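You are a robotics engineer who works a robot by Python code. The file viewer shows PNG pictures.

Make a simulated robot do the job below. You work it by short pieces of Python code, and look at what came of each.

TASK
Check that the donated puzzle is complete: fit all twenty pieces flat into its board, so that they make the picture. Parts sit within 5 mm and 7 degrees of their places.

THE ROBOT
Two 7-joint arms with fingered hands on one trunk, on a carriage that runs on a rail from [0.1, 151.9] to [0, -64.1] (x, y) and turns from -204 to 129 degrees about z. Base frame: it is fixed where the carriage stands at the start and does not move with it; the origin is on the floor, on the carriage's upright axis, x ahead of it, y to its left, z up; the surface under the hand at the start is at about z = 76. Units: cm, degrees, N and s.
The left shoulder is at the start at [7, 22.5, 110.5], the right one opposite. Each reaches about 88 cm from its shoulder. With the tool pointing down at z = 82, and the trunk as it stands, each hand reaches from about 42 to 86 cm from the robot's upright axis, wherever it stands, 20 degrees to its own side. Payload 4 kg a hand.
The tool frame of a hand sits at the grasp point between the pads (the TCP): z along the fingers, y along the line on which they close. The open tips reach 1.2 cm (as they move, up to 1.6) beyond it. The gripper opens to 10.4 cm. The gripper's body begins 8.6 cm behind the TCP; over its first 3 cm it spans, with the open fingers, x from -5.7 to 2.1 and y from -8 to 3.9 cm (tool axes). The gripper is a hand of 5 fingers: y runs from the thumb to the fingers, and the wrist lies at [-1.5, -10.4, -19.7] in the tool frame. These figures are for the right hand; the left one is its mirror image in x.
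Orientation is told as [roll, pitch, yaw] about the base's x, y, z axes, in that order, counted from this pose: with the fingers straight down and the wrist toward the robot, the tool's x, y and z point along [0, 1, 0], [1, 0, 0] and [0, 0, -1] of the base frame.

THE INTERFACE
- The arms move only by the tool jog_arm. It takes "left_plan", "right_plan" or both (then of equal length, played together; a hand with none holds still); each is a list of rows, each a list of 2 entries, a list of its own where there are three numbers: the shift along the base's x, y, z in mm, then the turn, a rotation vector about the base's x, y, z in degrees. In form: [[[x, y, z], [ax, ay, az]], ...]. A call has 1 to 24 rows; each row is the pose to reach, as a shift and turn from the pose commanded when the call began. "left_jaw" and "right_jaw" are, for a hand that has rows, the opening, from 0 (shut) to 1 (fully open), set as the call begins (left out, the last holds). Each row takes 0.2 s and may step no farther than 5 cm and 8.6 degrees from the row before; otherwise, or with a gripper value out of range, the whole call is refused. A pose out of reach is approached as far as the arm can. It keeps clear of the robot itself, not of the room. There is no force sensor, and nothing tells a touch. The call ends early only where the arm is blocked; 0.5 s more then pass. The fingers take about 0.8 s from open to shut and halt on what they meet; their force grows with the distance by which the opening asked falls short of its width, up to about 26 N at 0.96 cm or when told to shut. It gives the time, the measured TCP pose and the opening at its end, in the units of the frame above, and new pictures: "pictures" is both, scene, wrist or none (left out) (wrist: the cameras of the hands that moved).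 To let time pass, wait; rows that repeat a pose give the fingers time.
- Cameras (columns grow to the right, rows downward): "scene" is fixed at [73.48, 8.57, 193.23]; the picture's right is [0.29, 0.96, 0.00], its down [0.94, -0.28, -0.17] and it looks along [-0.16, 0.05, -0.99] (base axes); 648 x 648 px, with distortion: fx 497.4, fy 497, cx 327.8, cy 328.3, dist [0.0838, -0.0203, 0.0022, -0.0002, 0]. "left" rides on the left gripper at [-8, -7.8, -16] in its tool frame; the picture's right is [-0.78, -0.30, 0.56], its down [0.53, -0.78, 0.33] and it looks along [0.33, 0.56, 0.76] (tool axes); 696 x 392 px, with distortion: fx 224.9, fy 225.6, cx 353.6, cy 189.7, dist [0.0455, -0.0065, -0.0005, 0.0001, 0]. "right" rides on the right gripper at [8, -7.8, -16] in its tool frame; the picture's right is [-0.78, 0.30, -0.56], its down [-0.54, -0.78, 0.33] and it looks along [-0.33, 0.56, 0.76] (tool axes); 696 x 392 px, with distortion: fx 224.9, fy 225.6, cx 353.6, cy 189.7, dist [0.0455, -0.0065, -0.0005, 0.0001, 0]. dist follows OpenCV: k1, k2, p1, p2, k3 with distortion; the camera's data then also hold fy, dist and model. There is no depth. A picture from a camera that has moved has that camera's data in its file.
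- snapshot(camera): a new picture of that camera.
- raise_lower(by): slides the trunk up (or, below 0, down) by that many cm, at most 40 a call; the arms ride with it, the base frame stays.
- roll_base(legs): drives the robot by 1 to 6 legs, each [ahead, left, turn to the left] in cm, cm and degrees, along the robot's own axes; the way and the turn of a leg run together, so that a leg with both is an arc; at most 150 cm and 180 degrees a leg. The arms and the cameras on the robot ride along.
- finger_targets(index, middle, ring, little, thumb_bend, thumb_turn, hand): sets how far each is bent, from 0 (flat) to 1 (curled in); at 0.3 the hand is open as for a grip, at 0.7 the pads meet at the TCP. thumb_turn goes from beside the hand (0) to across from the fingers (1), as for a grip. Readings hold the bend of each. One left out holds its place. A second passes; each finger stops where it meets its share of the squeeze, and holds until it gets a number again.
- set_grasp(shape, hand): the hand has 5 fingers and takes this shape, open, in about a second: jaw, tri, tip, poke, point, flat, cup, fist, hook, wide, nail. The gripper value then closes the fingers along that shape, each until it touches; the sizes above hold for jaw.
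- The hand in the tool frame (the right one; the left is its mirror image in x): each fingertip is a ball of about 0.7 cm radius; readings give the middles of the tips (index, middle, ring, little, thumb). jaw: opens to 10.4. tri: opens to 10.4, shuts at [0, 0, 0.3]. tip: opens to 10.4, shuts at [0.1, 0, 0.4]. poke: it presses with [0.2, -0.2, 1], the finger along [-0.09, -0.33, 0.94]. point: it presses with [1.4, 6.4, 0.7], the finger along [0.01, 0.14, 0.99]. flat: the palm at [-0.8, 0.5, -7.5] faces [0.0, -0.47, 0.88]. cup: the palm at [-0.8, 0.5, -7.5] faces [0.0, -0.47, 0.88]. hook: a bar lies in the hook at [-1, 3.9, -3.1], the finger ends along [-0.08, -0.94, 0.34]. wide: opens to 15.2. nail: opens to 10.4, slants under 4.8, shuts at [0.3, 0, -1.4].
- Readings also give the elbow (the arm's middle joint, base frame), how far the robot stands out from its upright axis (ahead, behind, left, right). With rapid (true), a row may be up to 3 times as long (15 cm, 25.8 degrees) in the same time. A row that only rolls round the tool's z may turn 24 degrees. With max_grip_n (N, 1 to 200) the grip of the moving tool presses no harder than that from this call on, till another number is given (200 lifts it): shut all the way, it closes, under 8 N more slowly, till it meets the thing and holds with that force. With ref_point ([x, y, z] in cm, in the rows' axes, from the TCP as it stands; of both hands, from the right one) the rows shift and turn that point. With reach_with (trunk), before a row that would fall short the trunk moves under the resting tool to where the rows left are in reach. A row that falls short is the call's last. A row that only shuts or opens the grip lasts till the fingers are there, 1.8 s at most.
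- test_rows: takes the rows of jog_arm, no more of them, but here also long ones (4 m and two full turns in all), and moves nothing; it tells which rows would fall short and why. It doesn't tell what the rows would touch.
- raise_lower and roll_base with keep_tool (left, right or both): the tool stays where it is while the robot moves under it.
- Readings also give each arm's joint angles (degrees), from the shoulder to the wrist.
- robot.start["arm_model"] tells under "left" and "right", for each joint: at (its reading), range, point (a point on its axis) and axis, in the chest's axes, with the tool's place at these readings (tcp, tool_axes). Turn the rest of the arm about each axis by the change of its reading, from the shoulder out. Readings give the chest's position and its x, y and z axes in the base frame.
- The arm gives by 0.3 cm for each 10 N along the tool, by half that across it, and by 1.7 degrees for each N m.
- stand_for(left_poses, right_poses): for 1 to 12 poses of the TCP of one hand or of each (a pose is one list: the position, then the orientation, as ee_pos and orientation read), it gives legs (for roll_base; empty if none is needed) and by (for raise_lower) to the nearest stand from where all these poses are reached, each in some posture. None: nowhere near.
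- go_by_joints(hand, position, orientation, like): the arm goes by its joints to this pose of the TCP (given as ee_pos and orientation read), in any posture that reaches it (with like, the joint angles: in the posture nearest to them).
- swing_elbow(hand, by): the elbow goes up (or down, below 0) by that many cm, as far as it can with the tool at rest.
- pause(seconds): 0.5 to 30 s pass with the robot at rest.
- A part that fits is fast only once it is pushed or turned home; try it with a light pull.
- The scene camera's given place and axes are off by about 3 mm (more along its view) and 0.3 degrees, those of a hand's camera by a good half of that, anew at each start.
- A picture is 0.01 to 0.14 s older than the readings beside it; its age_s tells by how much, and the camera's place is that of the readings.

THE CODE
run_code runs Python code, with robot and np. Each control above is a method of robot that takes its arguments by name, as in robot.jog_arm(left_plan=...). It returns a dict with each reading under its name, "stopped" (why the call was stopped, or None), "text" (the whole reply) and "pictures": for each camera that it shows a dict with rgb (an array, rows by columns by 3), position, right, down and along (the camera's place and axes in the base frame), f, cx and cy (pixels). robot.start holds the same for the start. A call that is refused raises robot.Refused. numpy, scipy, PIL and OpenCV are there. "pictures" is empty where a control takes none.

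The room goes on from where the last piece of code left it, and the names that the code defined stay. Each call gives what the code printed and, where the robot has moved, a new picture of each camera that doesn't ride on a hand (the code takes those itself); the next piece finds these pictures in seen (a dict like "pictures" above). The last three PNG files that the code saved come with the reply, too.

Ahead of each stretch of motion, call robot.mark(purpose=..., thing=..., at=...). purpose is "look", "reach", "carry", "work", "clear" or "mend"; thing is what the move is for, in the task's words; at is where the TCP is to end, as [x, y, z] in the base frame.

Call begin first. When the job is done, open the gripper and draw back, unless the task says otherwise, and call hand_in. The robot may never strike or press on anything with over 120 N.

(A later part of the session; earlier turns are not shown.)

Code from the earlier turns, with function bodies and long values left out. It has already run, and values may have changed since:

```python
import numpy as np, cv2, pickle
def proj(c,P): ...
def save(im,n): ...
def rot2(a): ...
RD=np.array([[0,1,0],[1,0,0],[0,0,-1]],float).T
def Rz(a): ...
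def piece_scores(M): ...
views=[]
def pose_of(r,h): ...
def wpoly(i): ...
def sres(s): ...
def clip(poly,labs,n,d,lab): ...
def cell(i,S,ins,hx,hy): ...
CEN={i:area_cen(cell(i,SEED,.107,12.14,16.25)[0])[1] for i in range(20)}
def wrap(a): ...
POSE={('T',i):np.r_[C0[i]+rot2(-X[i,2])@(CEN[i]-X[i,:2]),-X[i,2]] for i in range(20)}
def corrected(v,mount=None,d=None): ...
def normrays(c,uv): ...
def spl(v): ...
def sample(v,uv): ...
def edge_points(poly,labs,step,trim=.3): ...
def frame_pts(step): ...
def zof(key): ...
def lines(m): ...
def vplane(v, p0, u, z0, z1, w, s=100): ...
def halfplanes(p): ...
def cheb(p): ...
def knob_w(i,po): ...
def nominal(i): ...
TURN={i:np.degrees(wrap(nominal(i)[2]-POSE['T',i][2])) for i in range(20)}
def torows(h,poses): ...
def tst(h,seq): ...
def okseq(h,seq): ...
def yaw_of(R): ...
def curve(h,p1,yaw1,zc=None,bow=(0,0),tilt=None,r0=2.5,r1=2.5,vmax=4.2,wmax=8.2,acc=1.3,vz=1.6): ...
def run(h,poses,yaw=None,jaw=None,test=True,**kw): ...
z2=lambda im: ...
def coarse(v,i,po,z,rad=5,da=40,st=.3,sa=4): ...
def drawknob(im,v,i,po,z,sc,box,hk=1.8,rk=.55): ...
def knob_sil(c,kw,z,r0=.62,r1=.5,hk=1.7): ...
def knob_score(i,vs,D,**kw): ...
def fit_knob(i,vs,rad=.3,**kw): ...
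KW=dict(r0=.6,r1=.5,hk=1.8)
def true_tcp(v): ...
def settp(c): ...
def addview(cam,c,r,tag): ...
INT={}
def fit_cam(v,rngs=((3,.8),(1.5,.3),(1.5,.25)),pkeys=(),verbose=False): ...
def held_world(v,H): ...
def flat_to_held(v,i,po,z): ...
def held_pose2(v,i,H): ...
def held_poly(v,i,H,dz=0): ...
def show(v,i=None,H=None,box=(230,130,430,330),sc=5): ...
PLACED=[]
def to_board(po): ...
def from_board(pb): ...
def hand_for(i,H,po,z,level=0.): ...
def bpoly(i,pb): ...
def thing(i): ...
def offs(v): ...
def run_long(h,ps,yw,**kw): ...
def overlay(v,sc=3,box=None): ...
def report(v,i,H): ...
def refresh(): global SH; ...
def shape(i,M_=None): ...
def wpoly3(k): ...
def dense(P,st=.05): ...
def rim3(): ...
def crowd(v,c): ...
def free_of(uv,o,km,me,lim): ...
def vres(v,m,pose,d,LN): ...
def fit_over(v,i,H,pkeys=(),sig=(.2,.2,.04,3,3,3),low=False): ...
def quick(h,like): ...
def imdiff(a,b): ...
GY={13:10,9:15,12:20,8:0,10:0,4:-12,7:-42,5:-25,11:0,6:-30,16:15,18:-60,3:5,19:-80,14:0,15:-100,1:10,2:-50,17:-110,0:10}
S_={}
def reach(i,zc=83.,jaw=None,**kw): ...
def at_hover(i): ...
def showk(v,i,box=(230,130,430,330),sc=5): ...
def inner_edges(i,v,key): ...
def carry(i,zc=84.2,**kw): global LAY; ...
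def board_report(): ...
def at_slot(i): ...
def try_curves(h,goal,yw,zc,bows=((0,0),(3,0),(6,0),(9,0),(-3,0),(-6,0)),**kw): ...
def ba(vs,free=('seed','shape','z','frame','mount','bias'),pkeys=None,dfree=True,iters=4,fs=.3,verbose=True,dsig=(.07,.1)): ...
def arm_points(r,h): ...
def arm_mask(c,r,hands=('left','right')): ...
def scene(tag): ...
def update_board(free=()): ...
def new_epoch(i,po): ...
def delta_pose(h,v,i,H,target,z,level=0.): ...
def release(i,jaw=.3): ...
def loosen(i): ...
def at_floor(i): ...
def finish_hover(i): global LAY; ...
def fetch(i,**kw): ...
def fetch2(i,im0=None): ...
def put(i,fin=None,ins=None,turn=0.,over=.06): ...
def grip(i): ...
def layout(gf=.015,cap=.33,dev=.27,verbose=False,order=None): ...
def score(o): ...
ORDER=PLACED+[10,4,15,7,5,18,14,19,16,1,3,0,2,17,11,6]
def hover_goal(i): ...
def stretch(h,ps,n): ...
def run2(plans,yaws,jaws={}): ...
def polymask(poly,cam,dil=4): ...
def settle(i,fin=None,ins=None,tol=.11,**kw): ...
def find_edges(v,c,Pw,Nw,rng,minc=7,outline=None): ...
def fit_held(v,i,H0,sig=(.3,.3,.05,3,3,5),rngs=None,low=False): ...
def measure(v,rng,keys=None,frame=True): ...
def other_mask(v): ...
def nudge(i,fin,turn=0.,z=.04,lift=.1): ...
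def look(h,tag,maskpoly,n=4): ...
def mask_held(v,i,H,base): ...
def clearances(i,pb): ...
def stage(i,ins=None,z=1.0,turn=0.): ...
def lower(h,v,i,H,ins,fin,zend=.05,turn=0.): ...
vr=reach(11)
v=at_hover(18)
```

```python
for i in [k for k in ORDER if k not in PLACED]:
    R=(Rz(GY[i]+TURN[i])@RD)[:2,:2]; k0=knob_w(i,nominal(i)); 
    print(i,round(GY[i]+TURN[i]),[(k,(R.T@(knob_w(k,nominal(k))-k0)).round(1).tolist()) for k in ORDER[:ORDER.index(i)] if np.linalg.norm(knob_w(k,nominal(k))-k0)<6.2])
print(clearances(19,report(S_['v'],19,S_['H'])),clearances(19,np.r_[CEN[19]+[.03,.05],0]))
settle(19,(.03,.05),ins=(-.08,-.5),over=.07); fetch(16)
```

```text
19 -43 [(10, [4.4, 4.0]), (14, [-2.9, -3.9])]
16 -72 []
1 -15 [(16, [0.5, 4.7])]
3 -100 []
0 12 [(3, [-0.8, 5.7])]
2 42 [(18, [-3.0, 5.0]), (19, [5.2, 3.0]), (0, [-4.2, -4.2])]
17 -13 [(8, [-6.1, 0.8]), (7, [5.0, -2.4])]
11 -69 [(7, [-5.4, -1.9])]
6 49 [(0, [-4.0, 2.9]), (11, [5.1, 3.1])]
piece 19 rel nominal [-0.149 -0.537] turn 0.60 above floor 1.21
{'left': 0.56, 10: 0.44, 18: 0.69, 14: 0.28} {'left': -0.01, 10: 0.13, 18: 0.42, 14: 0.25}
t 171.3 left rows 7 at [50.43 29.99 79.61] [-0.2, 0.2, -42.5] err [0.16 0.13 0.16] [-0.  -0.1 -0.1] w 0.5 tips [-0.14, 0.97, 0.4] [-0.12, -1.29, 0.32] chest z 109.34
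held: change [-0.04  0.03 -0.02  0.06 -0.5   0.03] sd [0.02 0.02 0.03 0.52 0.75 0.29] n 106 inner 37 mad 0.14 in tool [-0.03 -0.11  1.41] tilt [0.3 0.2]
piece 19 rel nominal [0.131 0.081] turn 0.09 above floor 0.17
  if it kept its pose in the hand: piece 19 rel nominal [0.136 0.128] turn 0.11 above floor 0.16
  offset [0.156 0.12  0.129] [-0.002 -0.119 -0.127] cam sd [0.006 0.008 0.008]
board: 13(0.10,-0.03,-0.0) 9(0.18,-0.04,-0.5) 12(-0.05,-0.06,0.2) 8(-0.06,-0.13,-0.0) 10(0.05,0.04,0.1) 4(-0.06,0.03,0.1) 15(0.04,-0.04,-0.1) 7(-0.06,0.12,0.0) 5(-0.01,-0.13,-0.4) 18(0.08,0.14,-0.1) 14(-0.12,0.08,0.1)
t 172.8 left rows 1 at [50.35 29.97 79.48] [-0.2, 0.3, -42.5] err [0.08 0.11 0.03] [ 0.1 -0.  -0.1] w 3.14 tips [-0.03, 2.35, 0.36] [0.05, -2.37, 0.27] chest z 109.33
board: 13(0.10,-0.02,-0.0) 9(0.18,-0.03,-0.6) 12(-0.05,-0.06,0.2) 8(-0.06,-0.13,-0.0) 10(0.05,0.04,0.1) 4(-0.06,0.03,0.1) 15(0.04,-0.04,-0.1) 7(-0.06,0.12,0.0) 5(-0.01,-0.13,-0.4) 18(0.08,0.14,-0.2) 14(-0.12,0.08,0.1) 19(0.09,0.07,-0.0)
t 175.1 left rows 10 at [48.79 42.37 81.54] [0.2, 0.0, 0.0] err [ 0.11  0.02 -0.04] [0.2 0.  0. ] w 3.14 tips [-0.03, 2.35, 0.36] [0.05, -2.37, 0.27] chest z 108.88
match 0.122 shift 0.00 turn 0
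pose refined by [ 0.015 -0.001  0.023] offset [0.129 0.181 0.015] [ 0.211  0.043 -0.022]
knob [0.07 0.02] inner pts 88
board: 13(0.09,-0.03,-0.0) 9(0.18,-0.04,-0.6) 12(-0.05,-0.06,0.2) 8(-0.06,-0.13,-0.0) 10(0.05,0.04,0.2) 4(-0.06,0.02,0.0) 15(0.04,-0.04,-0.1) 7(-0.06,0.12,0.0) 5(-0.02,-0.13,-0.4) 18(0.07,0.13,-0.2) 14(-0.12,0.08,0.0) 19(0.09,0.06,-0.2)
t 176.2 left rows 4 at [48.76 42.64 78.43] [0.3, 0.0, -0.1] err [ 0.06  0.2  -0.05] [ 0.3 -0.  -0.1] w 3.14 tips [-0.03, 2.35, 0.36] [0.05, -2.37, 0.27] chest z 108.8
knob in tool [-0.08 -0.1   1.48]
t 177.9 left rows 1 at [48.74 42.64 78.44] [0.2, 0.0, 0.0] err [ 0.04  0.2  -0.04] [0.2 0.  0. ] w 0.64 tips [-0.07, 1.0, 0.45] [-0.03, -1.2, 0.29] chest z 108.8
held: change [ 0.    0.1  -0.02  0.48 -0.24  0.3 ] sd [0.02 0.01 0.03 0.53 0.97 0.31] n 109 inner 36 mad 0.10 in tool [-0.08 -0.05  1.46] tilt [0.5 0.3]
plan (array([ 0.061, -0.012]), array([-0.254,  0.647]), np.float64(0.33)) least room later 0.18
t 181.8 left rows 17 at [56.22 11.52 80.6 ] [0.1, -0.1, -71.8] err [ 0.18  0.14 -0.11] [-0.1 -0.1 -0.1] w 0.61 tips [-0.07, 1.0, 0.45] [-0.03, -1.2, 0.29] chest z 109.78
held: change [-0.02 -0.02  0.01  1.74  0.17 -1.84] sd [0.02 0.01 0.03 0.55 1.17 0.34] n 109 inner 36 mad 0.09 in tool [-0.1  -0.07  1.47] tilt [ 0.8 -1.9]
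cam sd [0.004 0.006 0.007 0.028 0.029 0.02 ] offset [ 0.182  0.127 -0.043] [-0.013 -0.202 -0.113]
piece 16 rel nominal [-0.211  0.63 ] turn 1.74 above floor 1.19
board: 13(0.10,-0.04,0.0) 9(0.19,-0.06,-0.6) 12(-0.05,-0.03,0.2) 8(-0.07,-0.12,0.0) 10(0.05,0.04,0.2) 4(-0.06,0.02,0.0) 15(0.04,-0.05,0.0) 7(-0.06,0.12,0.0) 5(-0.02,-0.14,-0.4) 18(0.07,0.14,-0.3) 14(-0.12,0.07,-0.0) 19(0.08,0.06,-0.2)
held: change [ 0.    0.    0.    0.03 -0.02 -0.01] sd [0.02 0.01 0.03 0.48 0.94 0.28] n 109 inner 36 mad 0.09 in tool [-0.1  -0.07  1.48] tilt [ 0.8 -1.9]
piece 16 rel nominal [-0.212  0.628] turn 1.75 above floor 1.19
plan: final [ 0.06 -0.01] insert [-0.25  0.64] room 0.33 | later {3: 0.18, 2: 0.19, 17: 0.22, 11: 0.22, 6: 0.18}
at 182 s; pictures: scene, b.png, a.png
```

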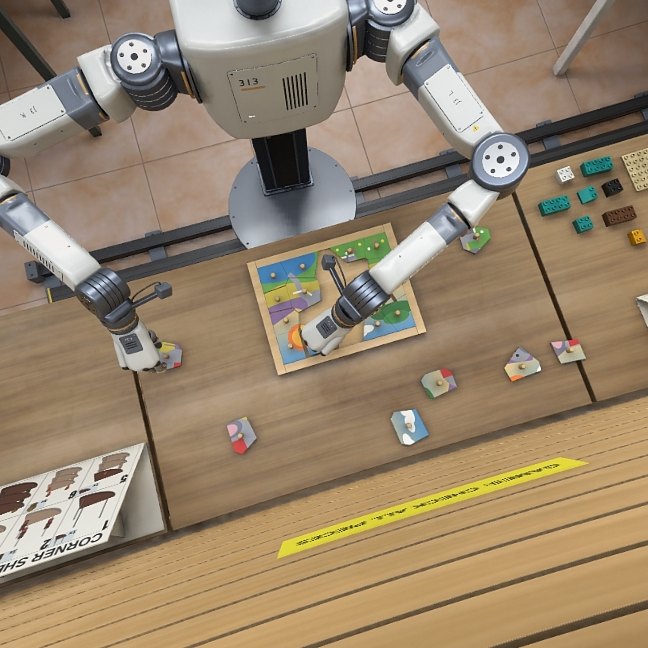

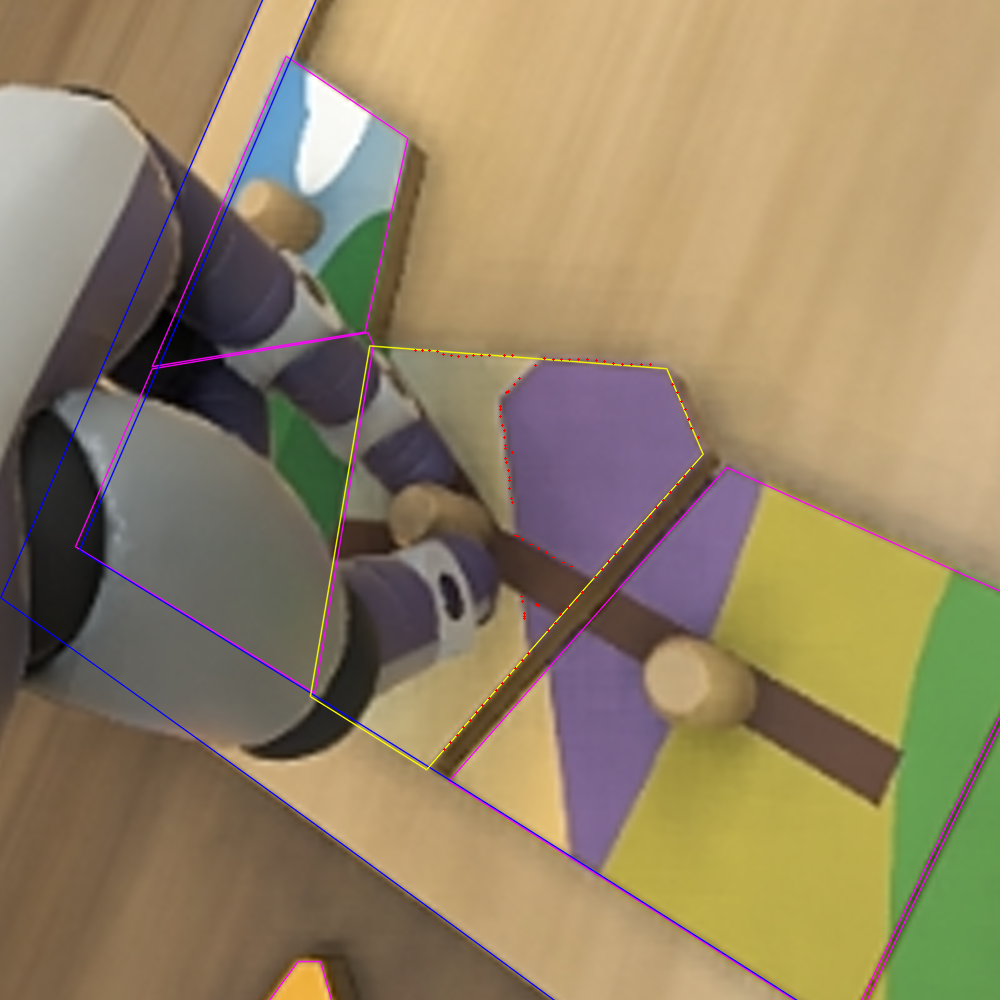

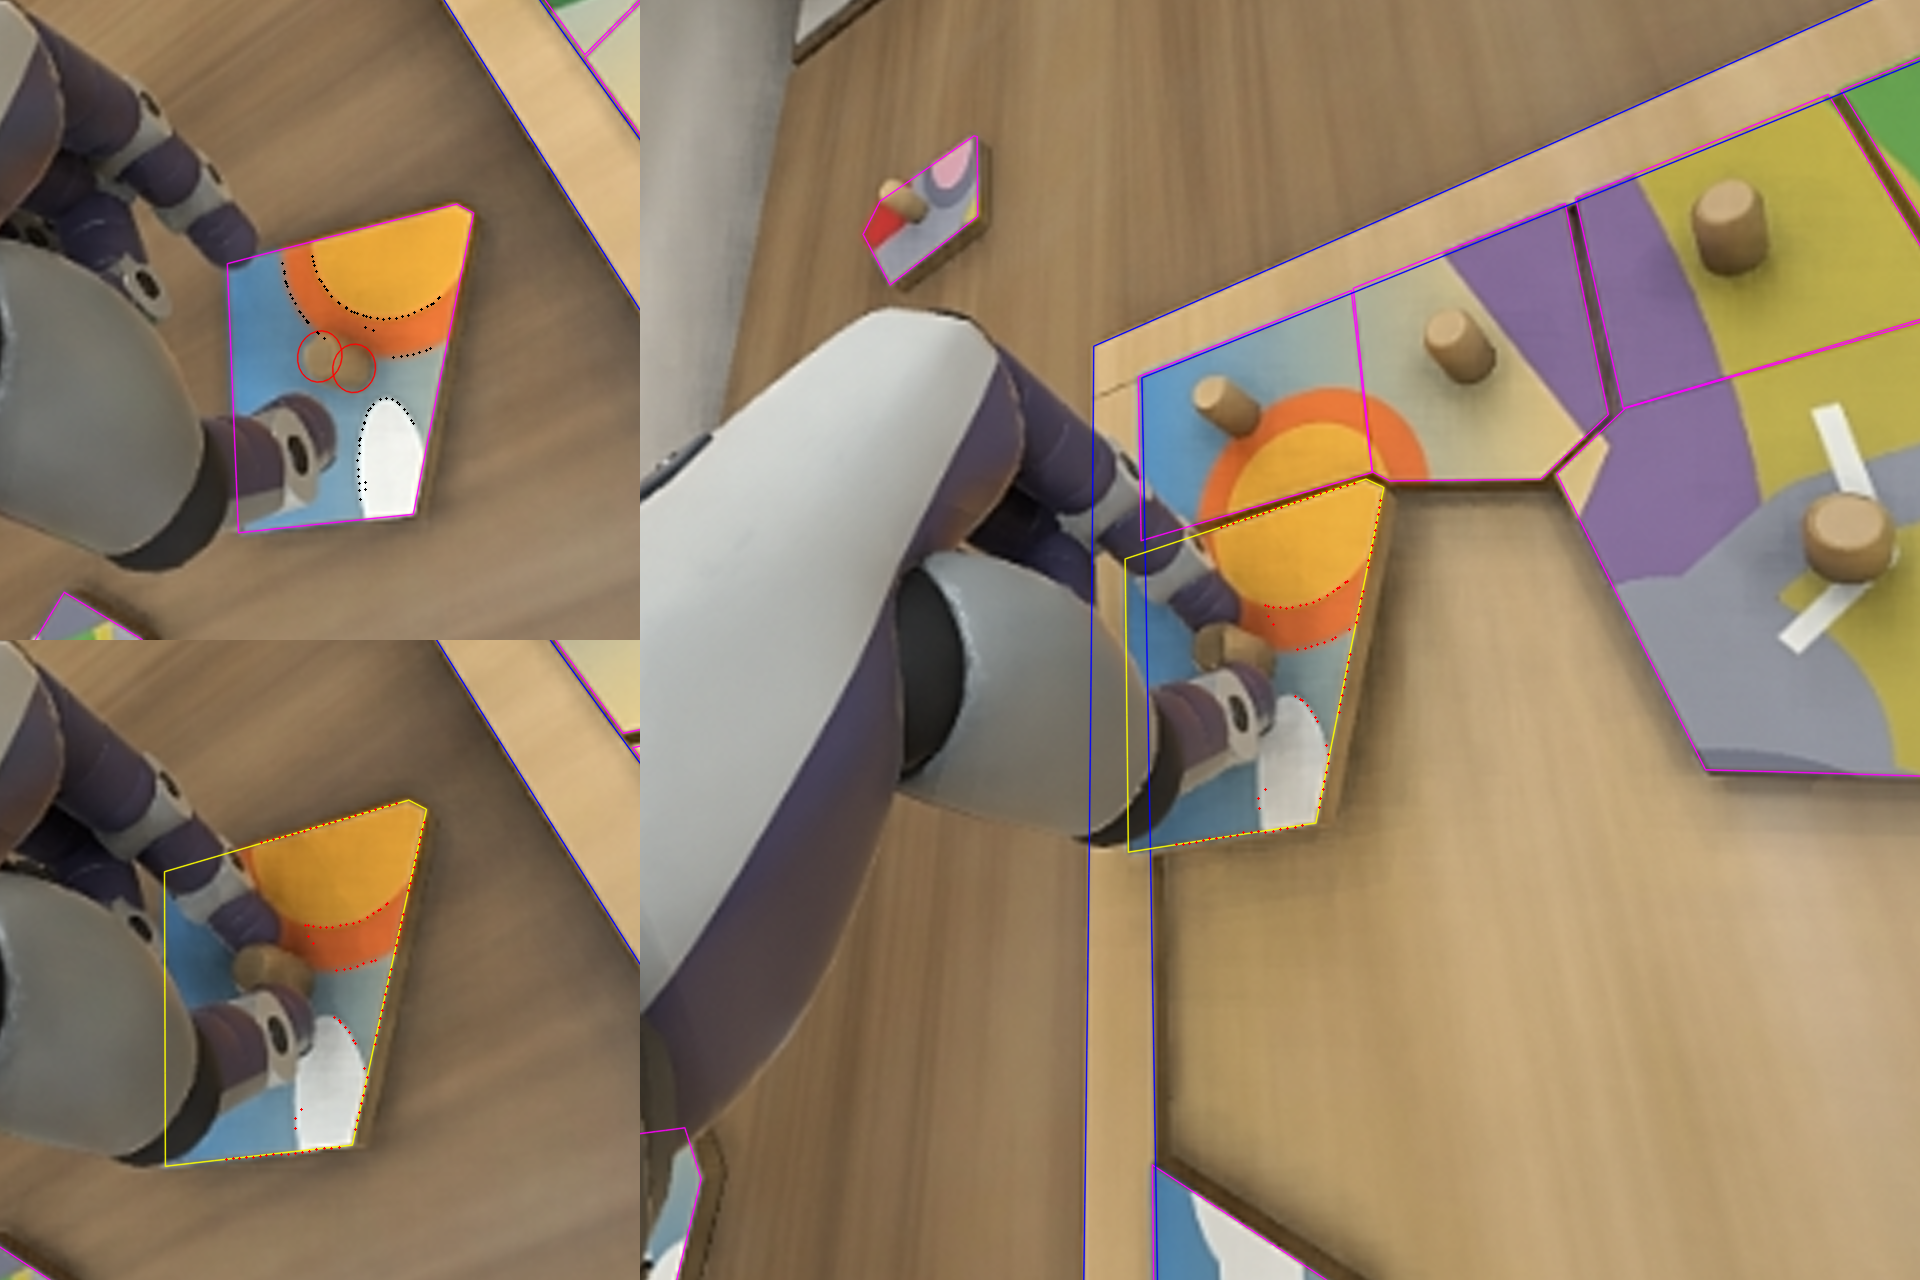

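```python
GY[1]=-20
print(clearances(16,report(S_['v'],16,S_['H'])),clearances(16,np.r_[CEN[16]+[.08,-.08],0]))
v,H,pb=put(16,fin=(.08,-.08),ins=(-.22,.55),over=.05); save(show(v,16,H),'b.png'); print(clearances(16,pb))
```

```text
piece 16 rel nominal [-0.212  0.628] turn 1.75 above floor 1.19
{'far': 0.19, 13: 0.67, 9: 0.35} {'far': -0.0, 13: 0.08, 9: 0.03}
t 183.6 left rows 7 at [56.34 10.75 79.57] [0.1, -1.6, -73.5] err [-0.01  0.07  0.  ] [-0.2  0.  -0. ] w 0.61 tips [-0.07, 1.0, 0.45] [-0.03, -1.2, 0.29] chest z 109.78
held: change [ 0.    0.   -0.   -0.33 -0.17  0.16] sd [0.02 0.01 0.03 0.85 1.11 0.36] n 87 inner 35 mad 0.09 in tool [-0.09 -0.07  1.47] tilt [ 0.4 -0.1]
piece 16 rel nominal [ 0.062 -0.11 ] turn -0.15 above floor 0.10
  if it kept its pose in the hand: piece 16 rel nominal [ 0.061 -0.108] turn 0.01 above floor 0.10
  offset [0.144 0.147 0.007] [-0.151 -0.061 -0.094] cam sd [0.013 0.015 0.013]
board: 13(0.10,-0.03,0.0) 9(0.11,-0.07,-0.4) 12(-0.05,-0.00,0.2) 8(-0.07,-0.12,0.2) 10(0.05,0.04,0.2) 4(-0.06,0.02,0.0) 15(0.04,-0.04,0.1) 7(-0.06,0.12,0.0) 5(-0.02,-0.13,-0.5) 18(0.07,0.14,-0.3) 14(-0.12,0.07,-0.0) 19(0.08,0.06,-0.2)
{'far': 0.0, 13: 0.03, 9: 0.06}
at 184 s; pictures: scene, b.png
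```

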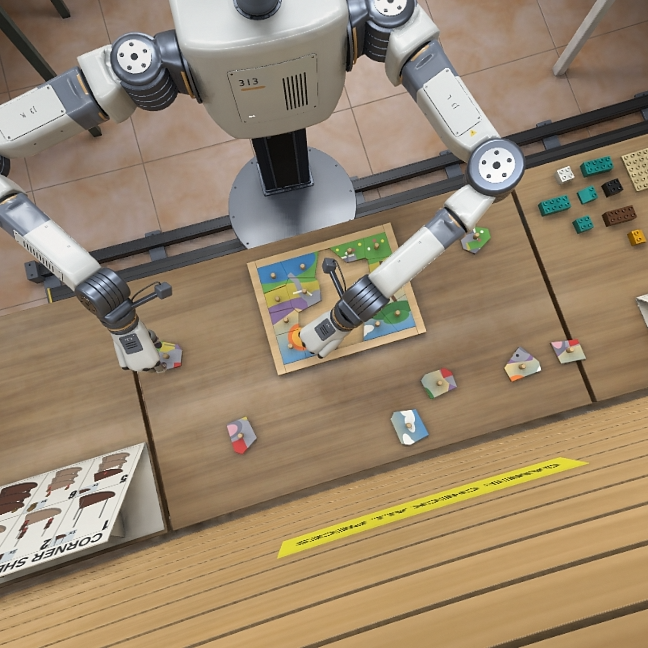

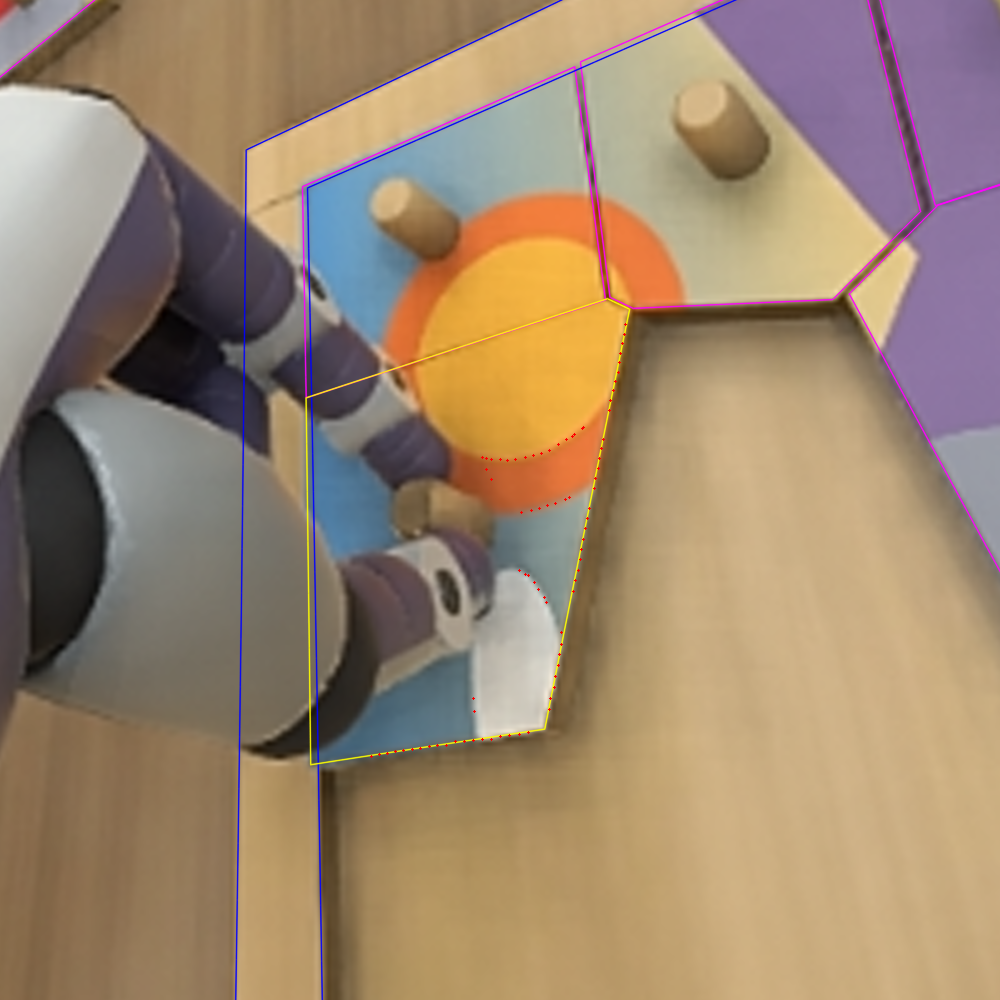

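```python
release(16); fetch(1)
```

```text
t 184.9 left rows 1 at [56.34 10.74 79.59] [0.1, -1.6, -73.5] err [-0.01  0.06  0.02] [-0.2  0.  -0. ] w 3.23 tips [-0.02, 2.32, 0.36] [-0.04, -2.34, 0.31] chest z 109.78
board: 13(0.10,-0.03,0.1) 9(0.10,-0.06,-0.4) 12(-0.05,0.00,0.3) 8(-0.07,-0.13,0.3) 10(0.05,0.04,0.2) 4(-0.06,0.02,0.0) 15(0.03,-0.04,0.1) 7(-0.06,0.12,0.0) 5(-0.03,-0.13,-0.5) 18(0.07,0.14,-0.3) 14(-0.12,0.07,-0.0) 19(0.08,0.06,-0.2) 16(0.07,-0.09,0.4)
t 188.6 left rows 16 at [75.94 53.99 81.61] [0.1, 0.2, -20.2] err [ 0.04  0.03 -0.  ] [ 0.2  0.2 -0.2] w 3.19 tips [-0.02, 2.32, 0.36] [-0.04, -2.34, 0.31] chest z 109.82
match 0.111 shift 0.00 turn 0
pose refined by [-0.004 -0.011 -0.29 ] offset [0.131 0.005 0.009] [ 0.087  0.006 -0.198]
knob [-0.03 -0.  ] inner pts 139
board: 13(0.10,-0.03,0.2) 9(0.10,-0.07,-0.4) 12(-0.05,0.00,0.3) 8(-0.07,-0.13,0.3) 10(0.05,0.04,0.2) 4(-0.07,0.03,0.0) 15(0.03,-0.04,0.1) 7(-0.07,0.13,0.0) 5(-0.03,-0.14,-0.5) 18(0.07,0.14,-0.3) 14(-0.12,0.09,-0.1) 19(0.08,0.07,-0.2) 16(0.06,-0.10,0.4)
t 189.7 left rows 4 at [76.08 54.18 78.58] [0.1, 0.2, -20.2] err [0.21 0.06 0.09] [ 0.2  0.2 -0.2] w 3.19 tips [-0.02, 2.32, 0.36] [-0.04, -2.34, 0.31] chest z 109.82
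knob in tool [-0.08 -0.11  1.59]
t 191.4 left rows 1 at [76.05 54.22 78.58] [0.1, 0.2, -20.2] err [0.18 0.1  0.09] [ 0.2  0.2 -0.2] w 0.83 tips [-0.07, 0.78, 0.41] [-0.02, -1.37, 0.18] chest z 109.82
held: change [-0.02 -0.04 -0.04  1.22 -0.12  2.76] sd [0.01 0.01 0.02 0.38 0.61 0.22] n 147 inner 74 mad 0.16 in tool [-0.1  -0.19  1.55] tilt [ 1.1 -0.4]
plan (array([-0.   , -0.119]), array([0.069, 0.639]), np.float64(0.33)) least room later 0.20
t 195.8 left rows 20 at [51.8  12.1  80.86] [-0.2, -0.1, -42.3] err [ 0.08 -0.    0.05] [-0.2  0.1  0.3] w 0.74 tips [-0.18, 0.85, 0.4] [-0.19, -1.4, 0.35] chest z 109.78
held: change [-0.13 -0.01 -0.04  0.07 -0.56 -3.62] sd [0.01 0.01 0.03 0.41 0.63 0.23] n 156 inner 81 mad 0.17 in tool [-0.23 -0.2   1.5 ] tilt [1.4 0.1]
cam sd [0.004 0.005 0.008 0.03  0.04  0.019] offset [0.146 0.081 0.077] [-0.22   0.053  0.142]
piece 1 rel nominal [-0.03   0.526] turn 3.76 above floor 1.39
board: 13(0.10,-0.03,0.2) 9(0.10,-0.07,-0.4) 12(-0.06,0.00,0.3) 8(-0.07,-0.13,0.2) 10(0.05,0.04,0.2) 4(-0.07,0.03,0.0) 15(0.03,-0.04,0.0) 7(-0.07,0.13,-0.0) 5(-0.03,-0.14,-0.5) 18(0.07,0.13,-0.2) 14(-0.12,0.09,-0.1) 19(0.08,0.07,-0.2) 16(0.06,-0.10,0.4)
held: change [-0.01 -0.01 -0.02  0.14 -0.01 -0.06] sd [0.01 0.01 0.02 0.39 0.58 0.22] n 154 inner 80 mad 0.16 in tool [-0.24 -0.21  1.48] tilt [1.5 0.1]
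piece 1 rel nominal [-0.042  0.527] turn 3.81 above floor 1.41
plan: final [-0.   -0.11] insert [0.07 0.64] room 0.33 | later {3: 0.2, 2: 0.21, 17: 0.23, 11: 0.22, 6: 0.2}
at 196 s; pictures: scene, a.png
```

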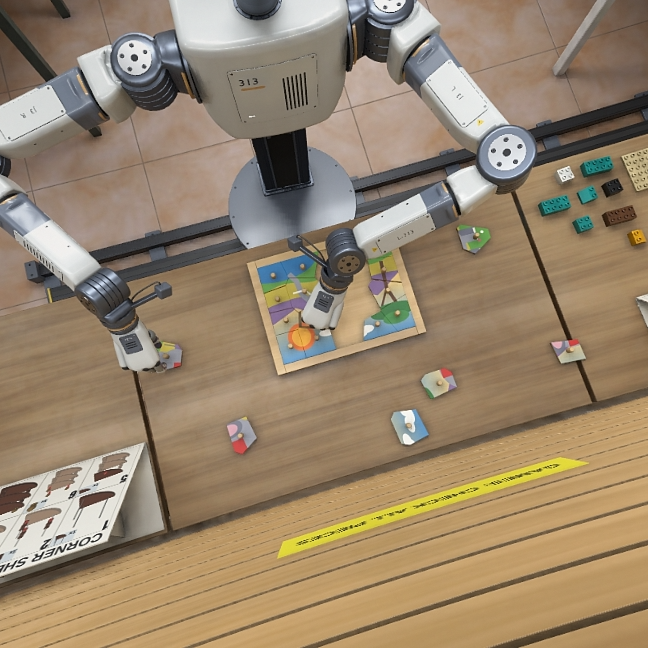

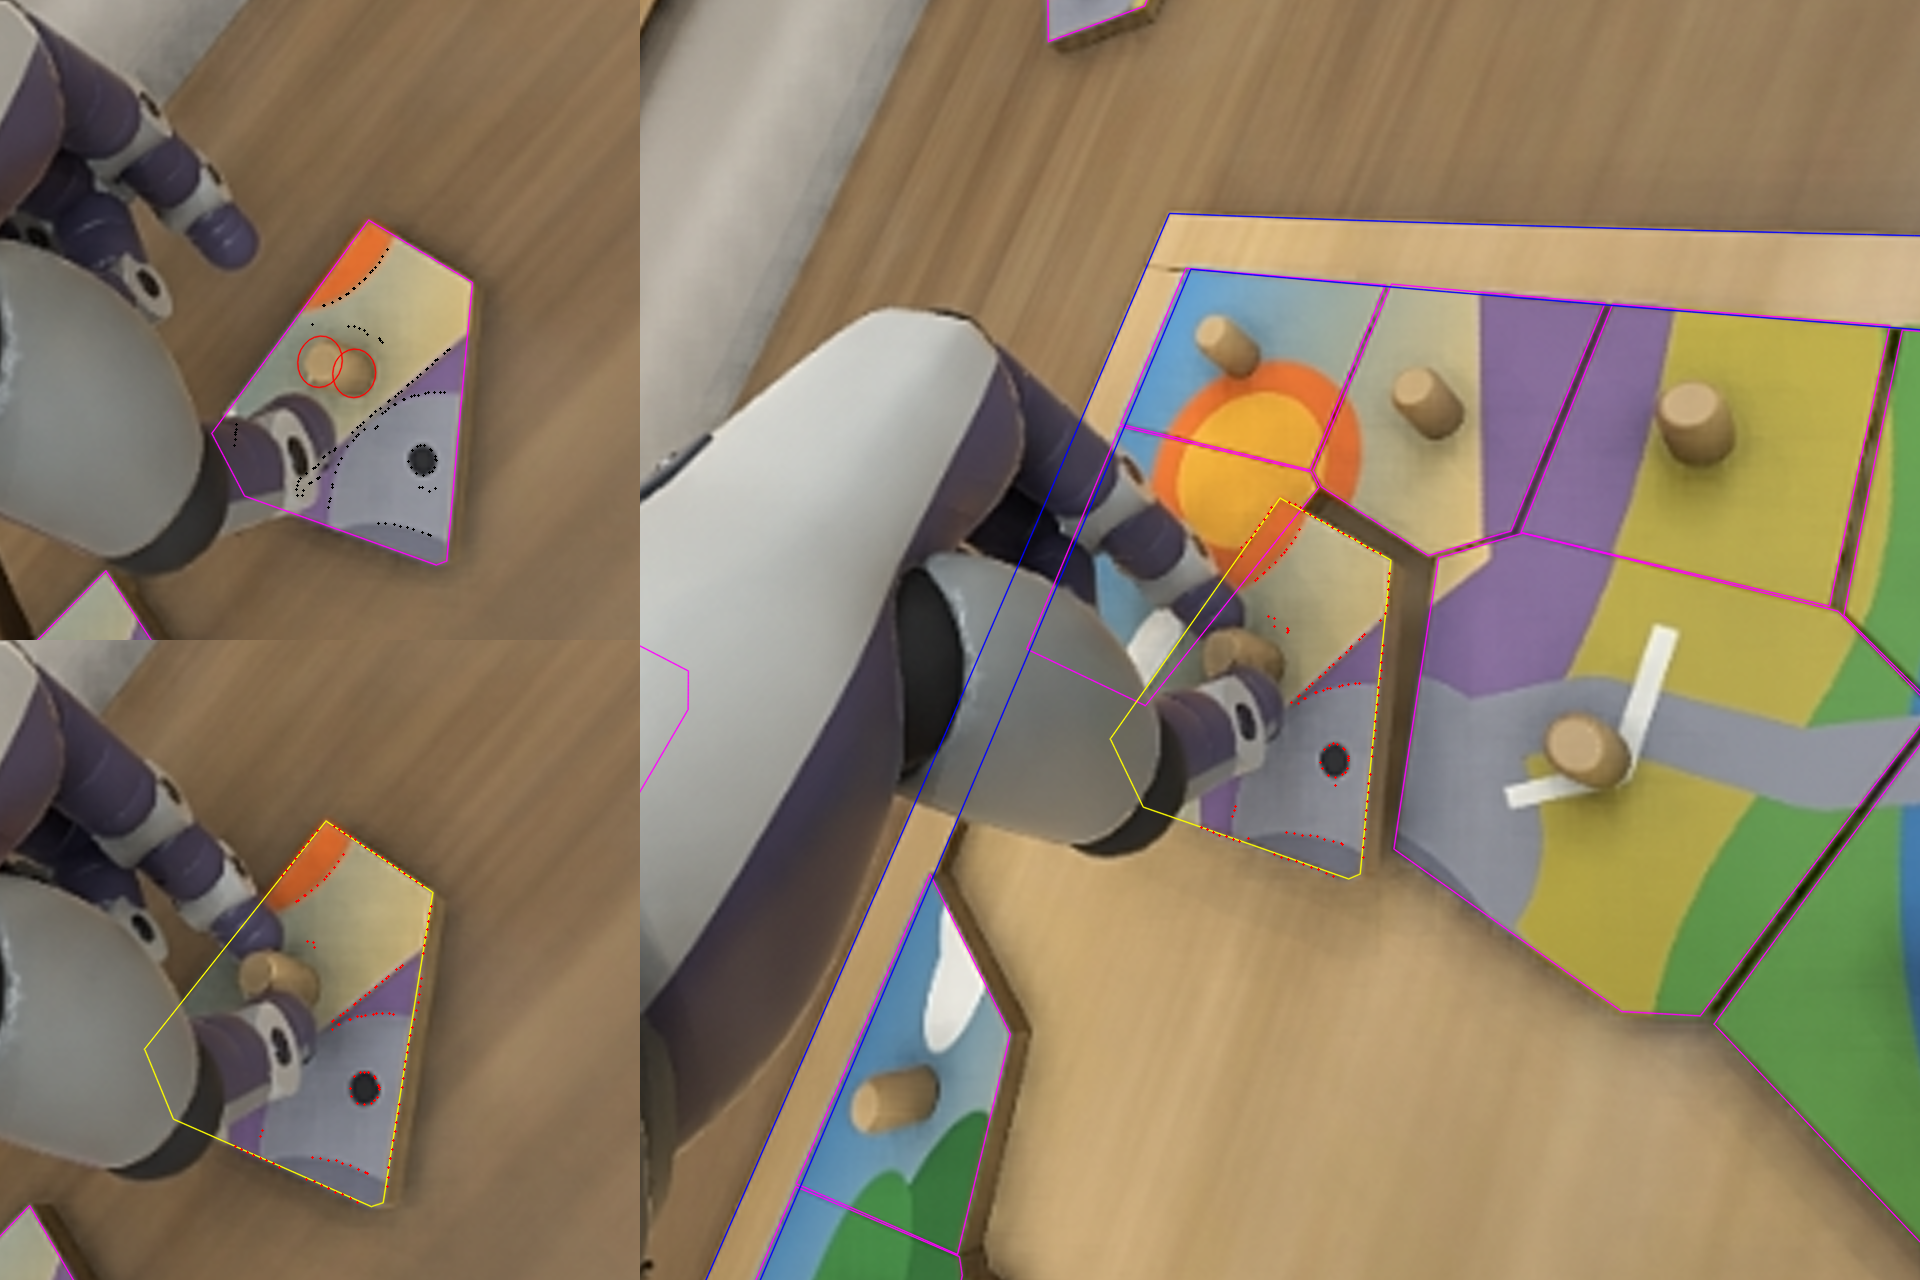

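```python
def clean_int(i,v,key):
    P,N=INT[i]; c=corrected(v); po=POSE[key]; z=zof(key); Pw=np.c_[P@rot2(po[2]).T+po[:2],np.full(len(P),z)]; Nw=np.c_[N@rot2(po[2]).T,np.zeros(len(N))]
    m=v['mask'].copy(); S=knob_sil(c,knob_w(i,po),z,**KW); cv2.fillPoly(m,[np.round(S[0]+S[1]*2.5).astype(np.int32)],1)
    u=proj(c,Pw); vis=m[np.round(u[:,1]).astype(int),np.round(u[:,0]).astype(int)]==0
    idx,uv,k,con=find_edges(v,c,Pw,Nw,2.5,minc=12); good=np.zeros(len(P),bool); good[idx]=np.linalg.norm(uv-u[idx],axis=1)<.4
    keep=good|~vis; INT[i]=(P[keep],N[keep]); return len(P),keep.sum()
_inner2=inner_edges
def inner_edges(i,v,key): _inner2(i,v,key); clean_int(i,v,key)
for k in PLACED+[1,11]:
    w=[w for w in views if w['tag']=='hover%d'%k][-1]; key=[q for q in w['keys'] if q[1]==k][0]; print(k,clean_int(k,w,key),end=' ')
print()
v=S_['v']; H=S_['H']; H=(np.r_[H[0][:2],1.58],H[1]); H,_=fit_over(v,1,H,sig=(.2,.2,.03,2,2,3)); S_['H']=H; report(v,1,H)
v,H,pb=stage(1,ins=(.05,.55))
save(show(v,1,H),'b.png')
```

```text
13 (59, np.int64(58)) 9 (64, np.int64(47)) 12 (38, np.int64(38)) 8 (63, np.int64(63)) 10 (64, np.int64(62)) 4 (45, np.int64(45)) 15 (19, np.int64(19)) 7 (81, np.int64(81)) 5 (167, np.int64(166)) 18 (69, np.int64(65)) 14 (86, np.int64(83)) 19 (105, np.int64(102)) 16 (88, np.int64(86)) 1 (139, np.int64(124)) 11 (106, np.int64(106)) 
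held: change [ 0.02  0.03 -0.04 -0.38 -0.17  0.17] sd [0.01 0.01 0.02 0.42 0.62 0.24] n 150 inner 75 mad 0.17 in tool [-0.22 -0.18  1.54] tilt [1.3 0.4]
piece 1 rel nominal [-0.01   0.524] turn 3.63 above floor 1.35
t 196.6 left rows 2 at [51.84 12.13 80.6 ] [0.7, -0.6, -46.2] err [0.1  0.03 0.13] [-0.2  0.   0. ] w 0.74 tips [-0.18, 0.85, 0.4] [-0.19, -1.4, 0.35] chest z 109.78
held: change [-0.01 -0.01 -0.02  0.12 -0.12 -0.03] sd [0.01 0.01 0.02 0.41 0.62 0.24] n 147 inner 72 mad 0.18 in tool [-0.23 -0.19  1.52] tilt [0.6 0.1]
piece 1 rel nominal [0.053 0.554] turn -0.09 above floor 1.03
  offset [0.162 0.082 0.084] [-0.181  0.112  0.006] {9: 0.7, 5: 0.33, 16: 0.33}
at 197 s; pictures: scene, b.png
```

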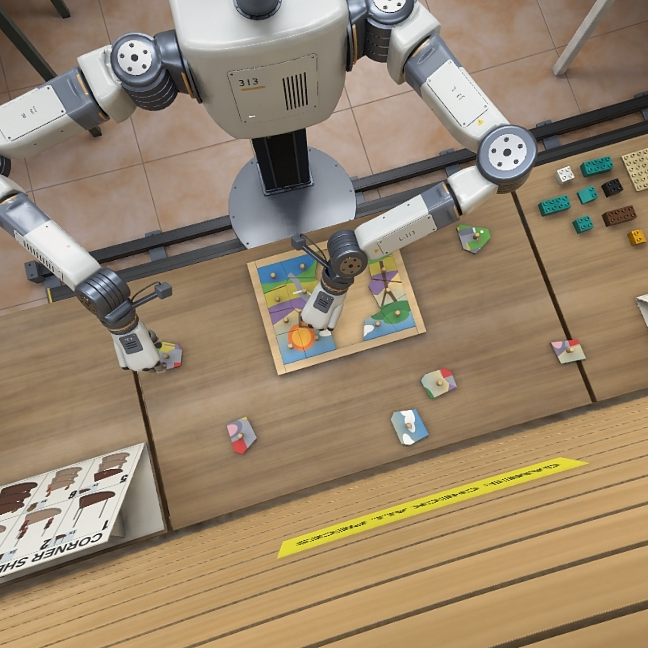

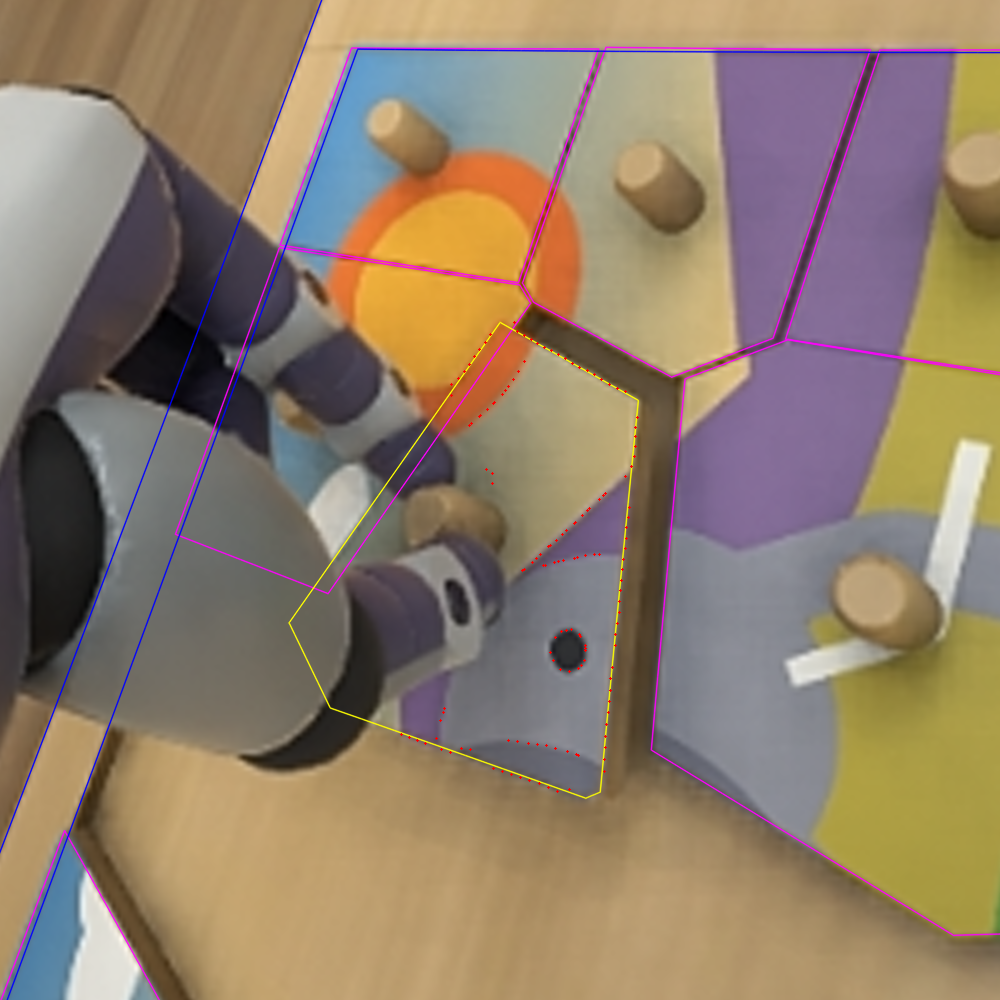

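```python
print(clearances(1,np.r_[CEN[1]+[.02,-.15],0]))
settle(1,(.02,-.15),ins=(.05,.55),over=.05); fetch(3)
```

```text
{13: 0.71, 9: 0.01, 5: 0.14, 16: 0.12}
t 198.1 left rows 6 at [51.83 11.53 79.65] [1.0, -0.9, -46.3] err [0.13 0.18 0.16] [-0.2  0.  -0.2] w 0.73 tips [-0.18, 0.85, 0.4] [-0.05, -1.37, 0.28] chest z 109.55
held: change [ 0.08 -0.01 -0.01  0.22  1.11  1.16] sd [0.03 0.01 0.03 0.51 0.79 0.32] n 89 inner 71 mad 0.12 in tool [-0.15 -0.2   1.51] tilt [-0.5 -0.9]
piece 1 rel nominal [ 0.01  -0.042] turn -1.32 above floor 0.11
  if it kept its pose in the hand: piece 1 rel nominal [-0.051 -0.105] turn -0.18 above floor 0.10
  offset [0.093 0.178 0.136] [-0.265  0.104 -0.176] cam sd [0.017 0.015 0.015]
board: 13(0.11,-0.03,0.2) 9(0.10,-0.08,-0.4) 12(-0.06,0.01,0.3) 8(-0.07,-0.13,-0.1) 10(0.05,0.04,0.2) 4(-0.07,0.03,0.0) 15(0.03,-0.05,-0.1) 7(-0.07,0.13,-0.0) 5(-0.03,-0.13,-0.5) 18(0.07,0.14,-0.2) 14(-0.12,0.09,-0.1) 19(0.08,0.07,-0.2) 16(0.06,-0.10,0.4)
Traceback (most recent call last):
  File "code66", line 3, in <module>
    settle(1,(.02,-.15),ins=(.05,.55),over=.05); fetch(3)
    ~~~~~~^^^^^^^^^^^^^^^^^^^^^^^^^^^^^^^^^^^^^
  File "code48", line 5, in settle
    if np.linalg.norm(e)>tol or abs(np.degrees(pb[2]))>1.1 or z-M['z'][2]>.2 or tl>3: raise RuntimeError('check before letting go: %s tilt %.1f'%(e,tl))
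                                                                                      ^^^^^^^^^^^^^^^^^^^^^^^^^^^^^^^^^^^^^^^^^^^^^^^^^^^^^^^^^^^^^^^^^^
RuntimeError: check before letting go: [-0.01   0.108] tilt 1.0
at 198 s; pictures: scene, b.png
```

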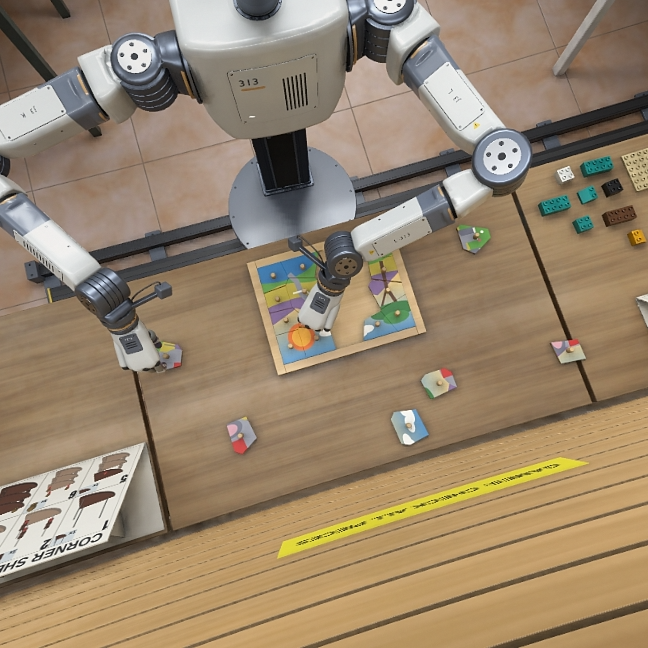

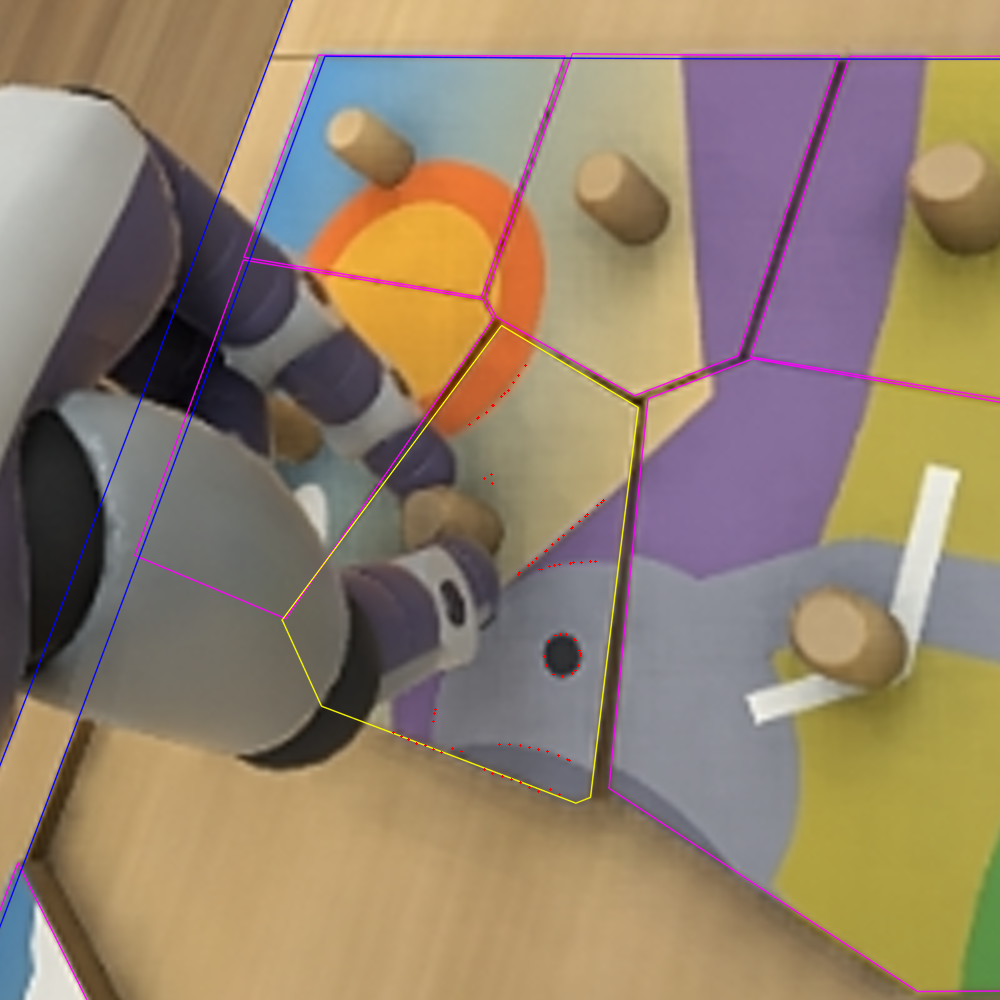

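```python
v,H,pb=nudge(1,(0,-.17),z=.13,lift=0); save(show(v,1,H),'b.png'); print(clearances(1,pb))
assert np.linalg.norm(pb[:2]-CEN[1]-[0,-.15])<.09 and abs(np.degrees(pb[2]))<.9
release(1); fetch(3)
```

```text
t 198.9 left rows 1 at [51.68 11.18 79.58] [1.3, -0.7, -44.6] err [-0.01 -0.04  0.07] [ 0.1 -0.   0.2] w 0.73 tips [-0.18, 0.85, 0.4] [0.03, -1.38, 0.31] chest z 109.55
held: change [ 0.04 -0.05  0.    0.44  0.54  0.49] sd [0.03 0.01 0.03 0.5  0.81 0.3 ] n 88 inner 72 mad 0.08 in tool [-0.1  -0.24  1.51] tilt [-0.6 -1.9]
piece 1 rel nominal [ 0.017 -0.079] turn -0.22 above floor 0.10
  if it kept its pose in the hand: piece 1 rel nominal [ 0.019 -0.14 ] turn 0.26 above floor 0.11
  offset [0.111 0.199 0.111] [0.1   0.039 0.081] cam sd [0.017 0.015 0.015]
board: 13(0.11,-0.03,0.2) 9(0.11,-0.08,-0.2) 12(-0.06,0.01,0.3) 8(-0.07,-0.13,-0.3) 10(0.05,0.04,0.2) 4(-0.07,0.03,0.0) 15(0.03,-0.05,-0.1) 7(-0.07,0.13,-0.0) 5(-0.03,-0.12,-0.4) 18(0.07,0.15,-0.2) 14(-0.12,0.09,-0.1) 19(0.08,0.07,-0.2) 16(0.06,-0.10,0.4)
{13: 0.75, 9: 0.1, 5: 0.17, 16: 0.13}
t 200.4 left rows 1 at [51.8  11.25 79.57] [1.1, -0.7, -44.7] err [0.11 0.03 0.06] [-0.   0.1  0.1] w 3.06 tips [-0.12, 2.34, 0.47] [0.05, -2.4, 0.28] chest z 109.55
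board: 13(0.11,-0.03,0.2) 9(0.12,-0.10,-0.2) 12(-0.07,0.01,0.3) 8(-0.07,-0.14,-0.3) 10(0.05,0.04,0.2) 4(-0.07,0.03,0.0) 15(0.02,-0.05,-0.1) 7(-0.07,0.13,-0.0) 5(-0.03,-0.12,-0.5) 18(0.07,0.15,-0.1) 14(-0.12,0.09,-0.1) 19(0.08,0.07,-0.2) 16(0.09,-0.09,0.3) 1(0.05,-0.08,-0.6)
t 203.5 left rows 13 at [81.48 25.3  81.47] [0.1, 0.2, 0.1] err [ 0.19  0.15 -0.17] [0.1 0.2 0.1] w 3.06 tips [-0.12, 2.34, 0.47] [0.05, -2.4, 0.28] chest z 110.07
match 0.062 shift 0.00 turn 0
pose refined by [-0.024  0.016 -0.112] offset [ 0.224  0.223 -0.091] [0.049 0.115 0.007]
knob [-0. -0.] inner pts 106
board: 13(0.11,-0.03,0.2) 9(0.12,-0.10,-0.2) 12(-0.06,0.01,0.3) 8(-0.06,-0.15,-0.3) 10(0.05,0.04,0.2) 4(-0.07,0.03,0.0) 15(0.03,-0.05,-0.1) 7(-0.06,0.12,-0.0) 5(-0.03,-0.13,-0.5) 18(0.07,0.14,-0.1) 14(-0.12,0.10,-0.1) 19(0.07,0.07,-0.2) 16(0.06,-0.11,0.0) 1(0.05,-0.10,-0.7)
t 204.5 left rows 4 at [81.18 25.05 78.61] [0.1, 0.1, 0.0] err [0.   0.01 0.02] [ 0.1  0.1 -0. ] w 3.06 tips [-0.12, 2.34, 0.47] [0.05, -2.4, 0.28] chest z 110.07
knob in tool [-0.01  0.1   1.53]
t 206.2 left rows 1 at [81.19 25.05 78.64] [0.1, 0.1, 0.0] err [0.01 0.01 0.05] [ 0.1  0.1 -0. ] w 0.77 tips [-0.14, 1.03, 0.4] [0.05, -1.2, 0.28] chest z 110.07
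held: change [0.03 0.13 0.   0.75 0.31 1.49] sd [0.01 0.01 0.03 0.38 0.73 0.19] n 105 inner 31 mad 0.09 in tool [ 0.01 -0.02  1.53] tilt [ 0.7 -0.3]
plan (array([ 0.061, -0.126]), array([-0.101,  0.1  ]), np.float64(0.1776042699209136)) least room later 0.18
t 210.6 left rows 20 at [56.4  18.52 80.92] [-0.1, 0.0, -98.0] err [-0.07  0.11  0.05] [0.  0.1 0.2] w 0.74 tips [-0.14, 1.03, 0.4] [-0.07, -1.2, 0.34] chest z 110.05
held: change [-0.04 -0.01  0.01  0.85  0.11 -1.26] sd [0.01 0.01 0.03 0.5  0.88 0.2 ] n 104 inner 32 mad 0.12 in tool [-0.02 -0.02  1.54] tilt [-0.3 -1.4]
cam sd [0.004 0.004 0.008 0.025 0.031 0.013] offset [0.149 0.222 0.048] [-0.021  0.116  0.141]
piece 3 rel nominal [-0.162  0.183] turn 1.40 above floor 1.37
board: 13(0.11,-0.03,0.3) 9(0.12,-0.10,-0.1) 12(-0.06,0.00,0.3) 8(-0.07,-0.13,-0.2) 10(0.05,0.04,0.1) 4(-0.07,0.03,0.0) 15(0.03,-0.05,-0.1) 7(-0.07,0.14,-0.1) 5(-0.03,-0.14,-0.5) 18(0.06,0.13,-0.1) 14(-0.12,0.10,-0.3) 19(0.07,0.09,-0.2) 16(0.06,-0.11,0.1) 1(0.05,-0.10,-0.7)
held: change [ 0.    0.    0.    0.03 -0.03 -0.01] sd [0.01 0.01 0.03 0.46 0.77 0.2 ] n 104 inner 32 mad 0.12 in tool [-0.02 -0.02  1.55] tilt [-0.3 -1.4]
piece 3 rel nominal [-0.162  0.192] turn 1.41 above floor 1.37
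plan: final [ 0.06 -0.13] insert [-0.1  0.1] room 0.18 | later {3: 0.18, 2: 0.2, 17: 0.23, 11: 0.21, 6: 0.19}
at 211 s; pictures: scene, b.png, a.png
```

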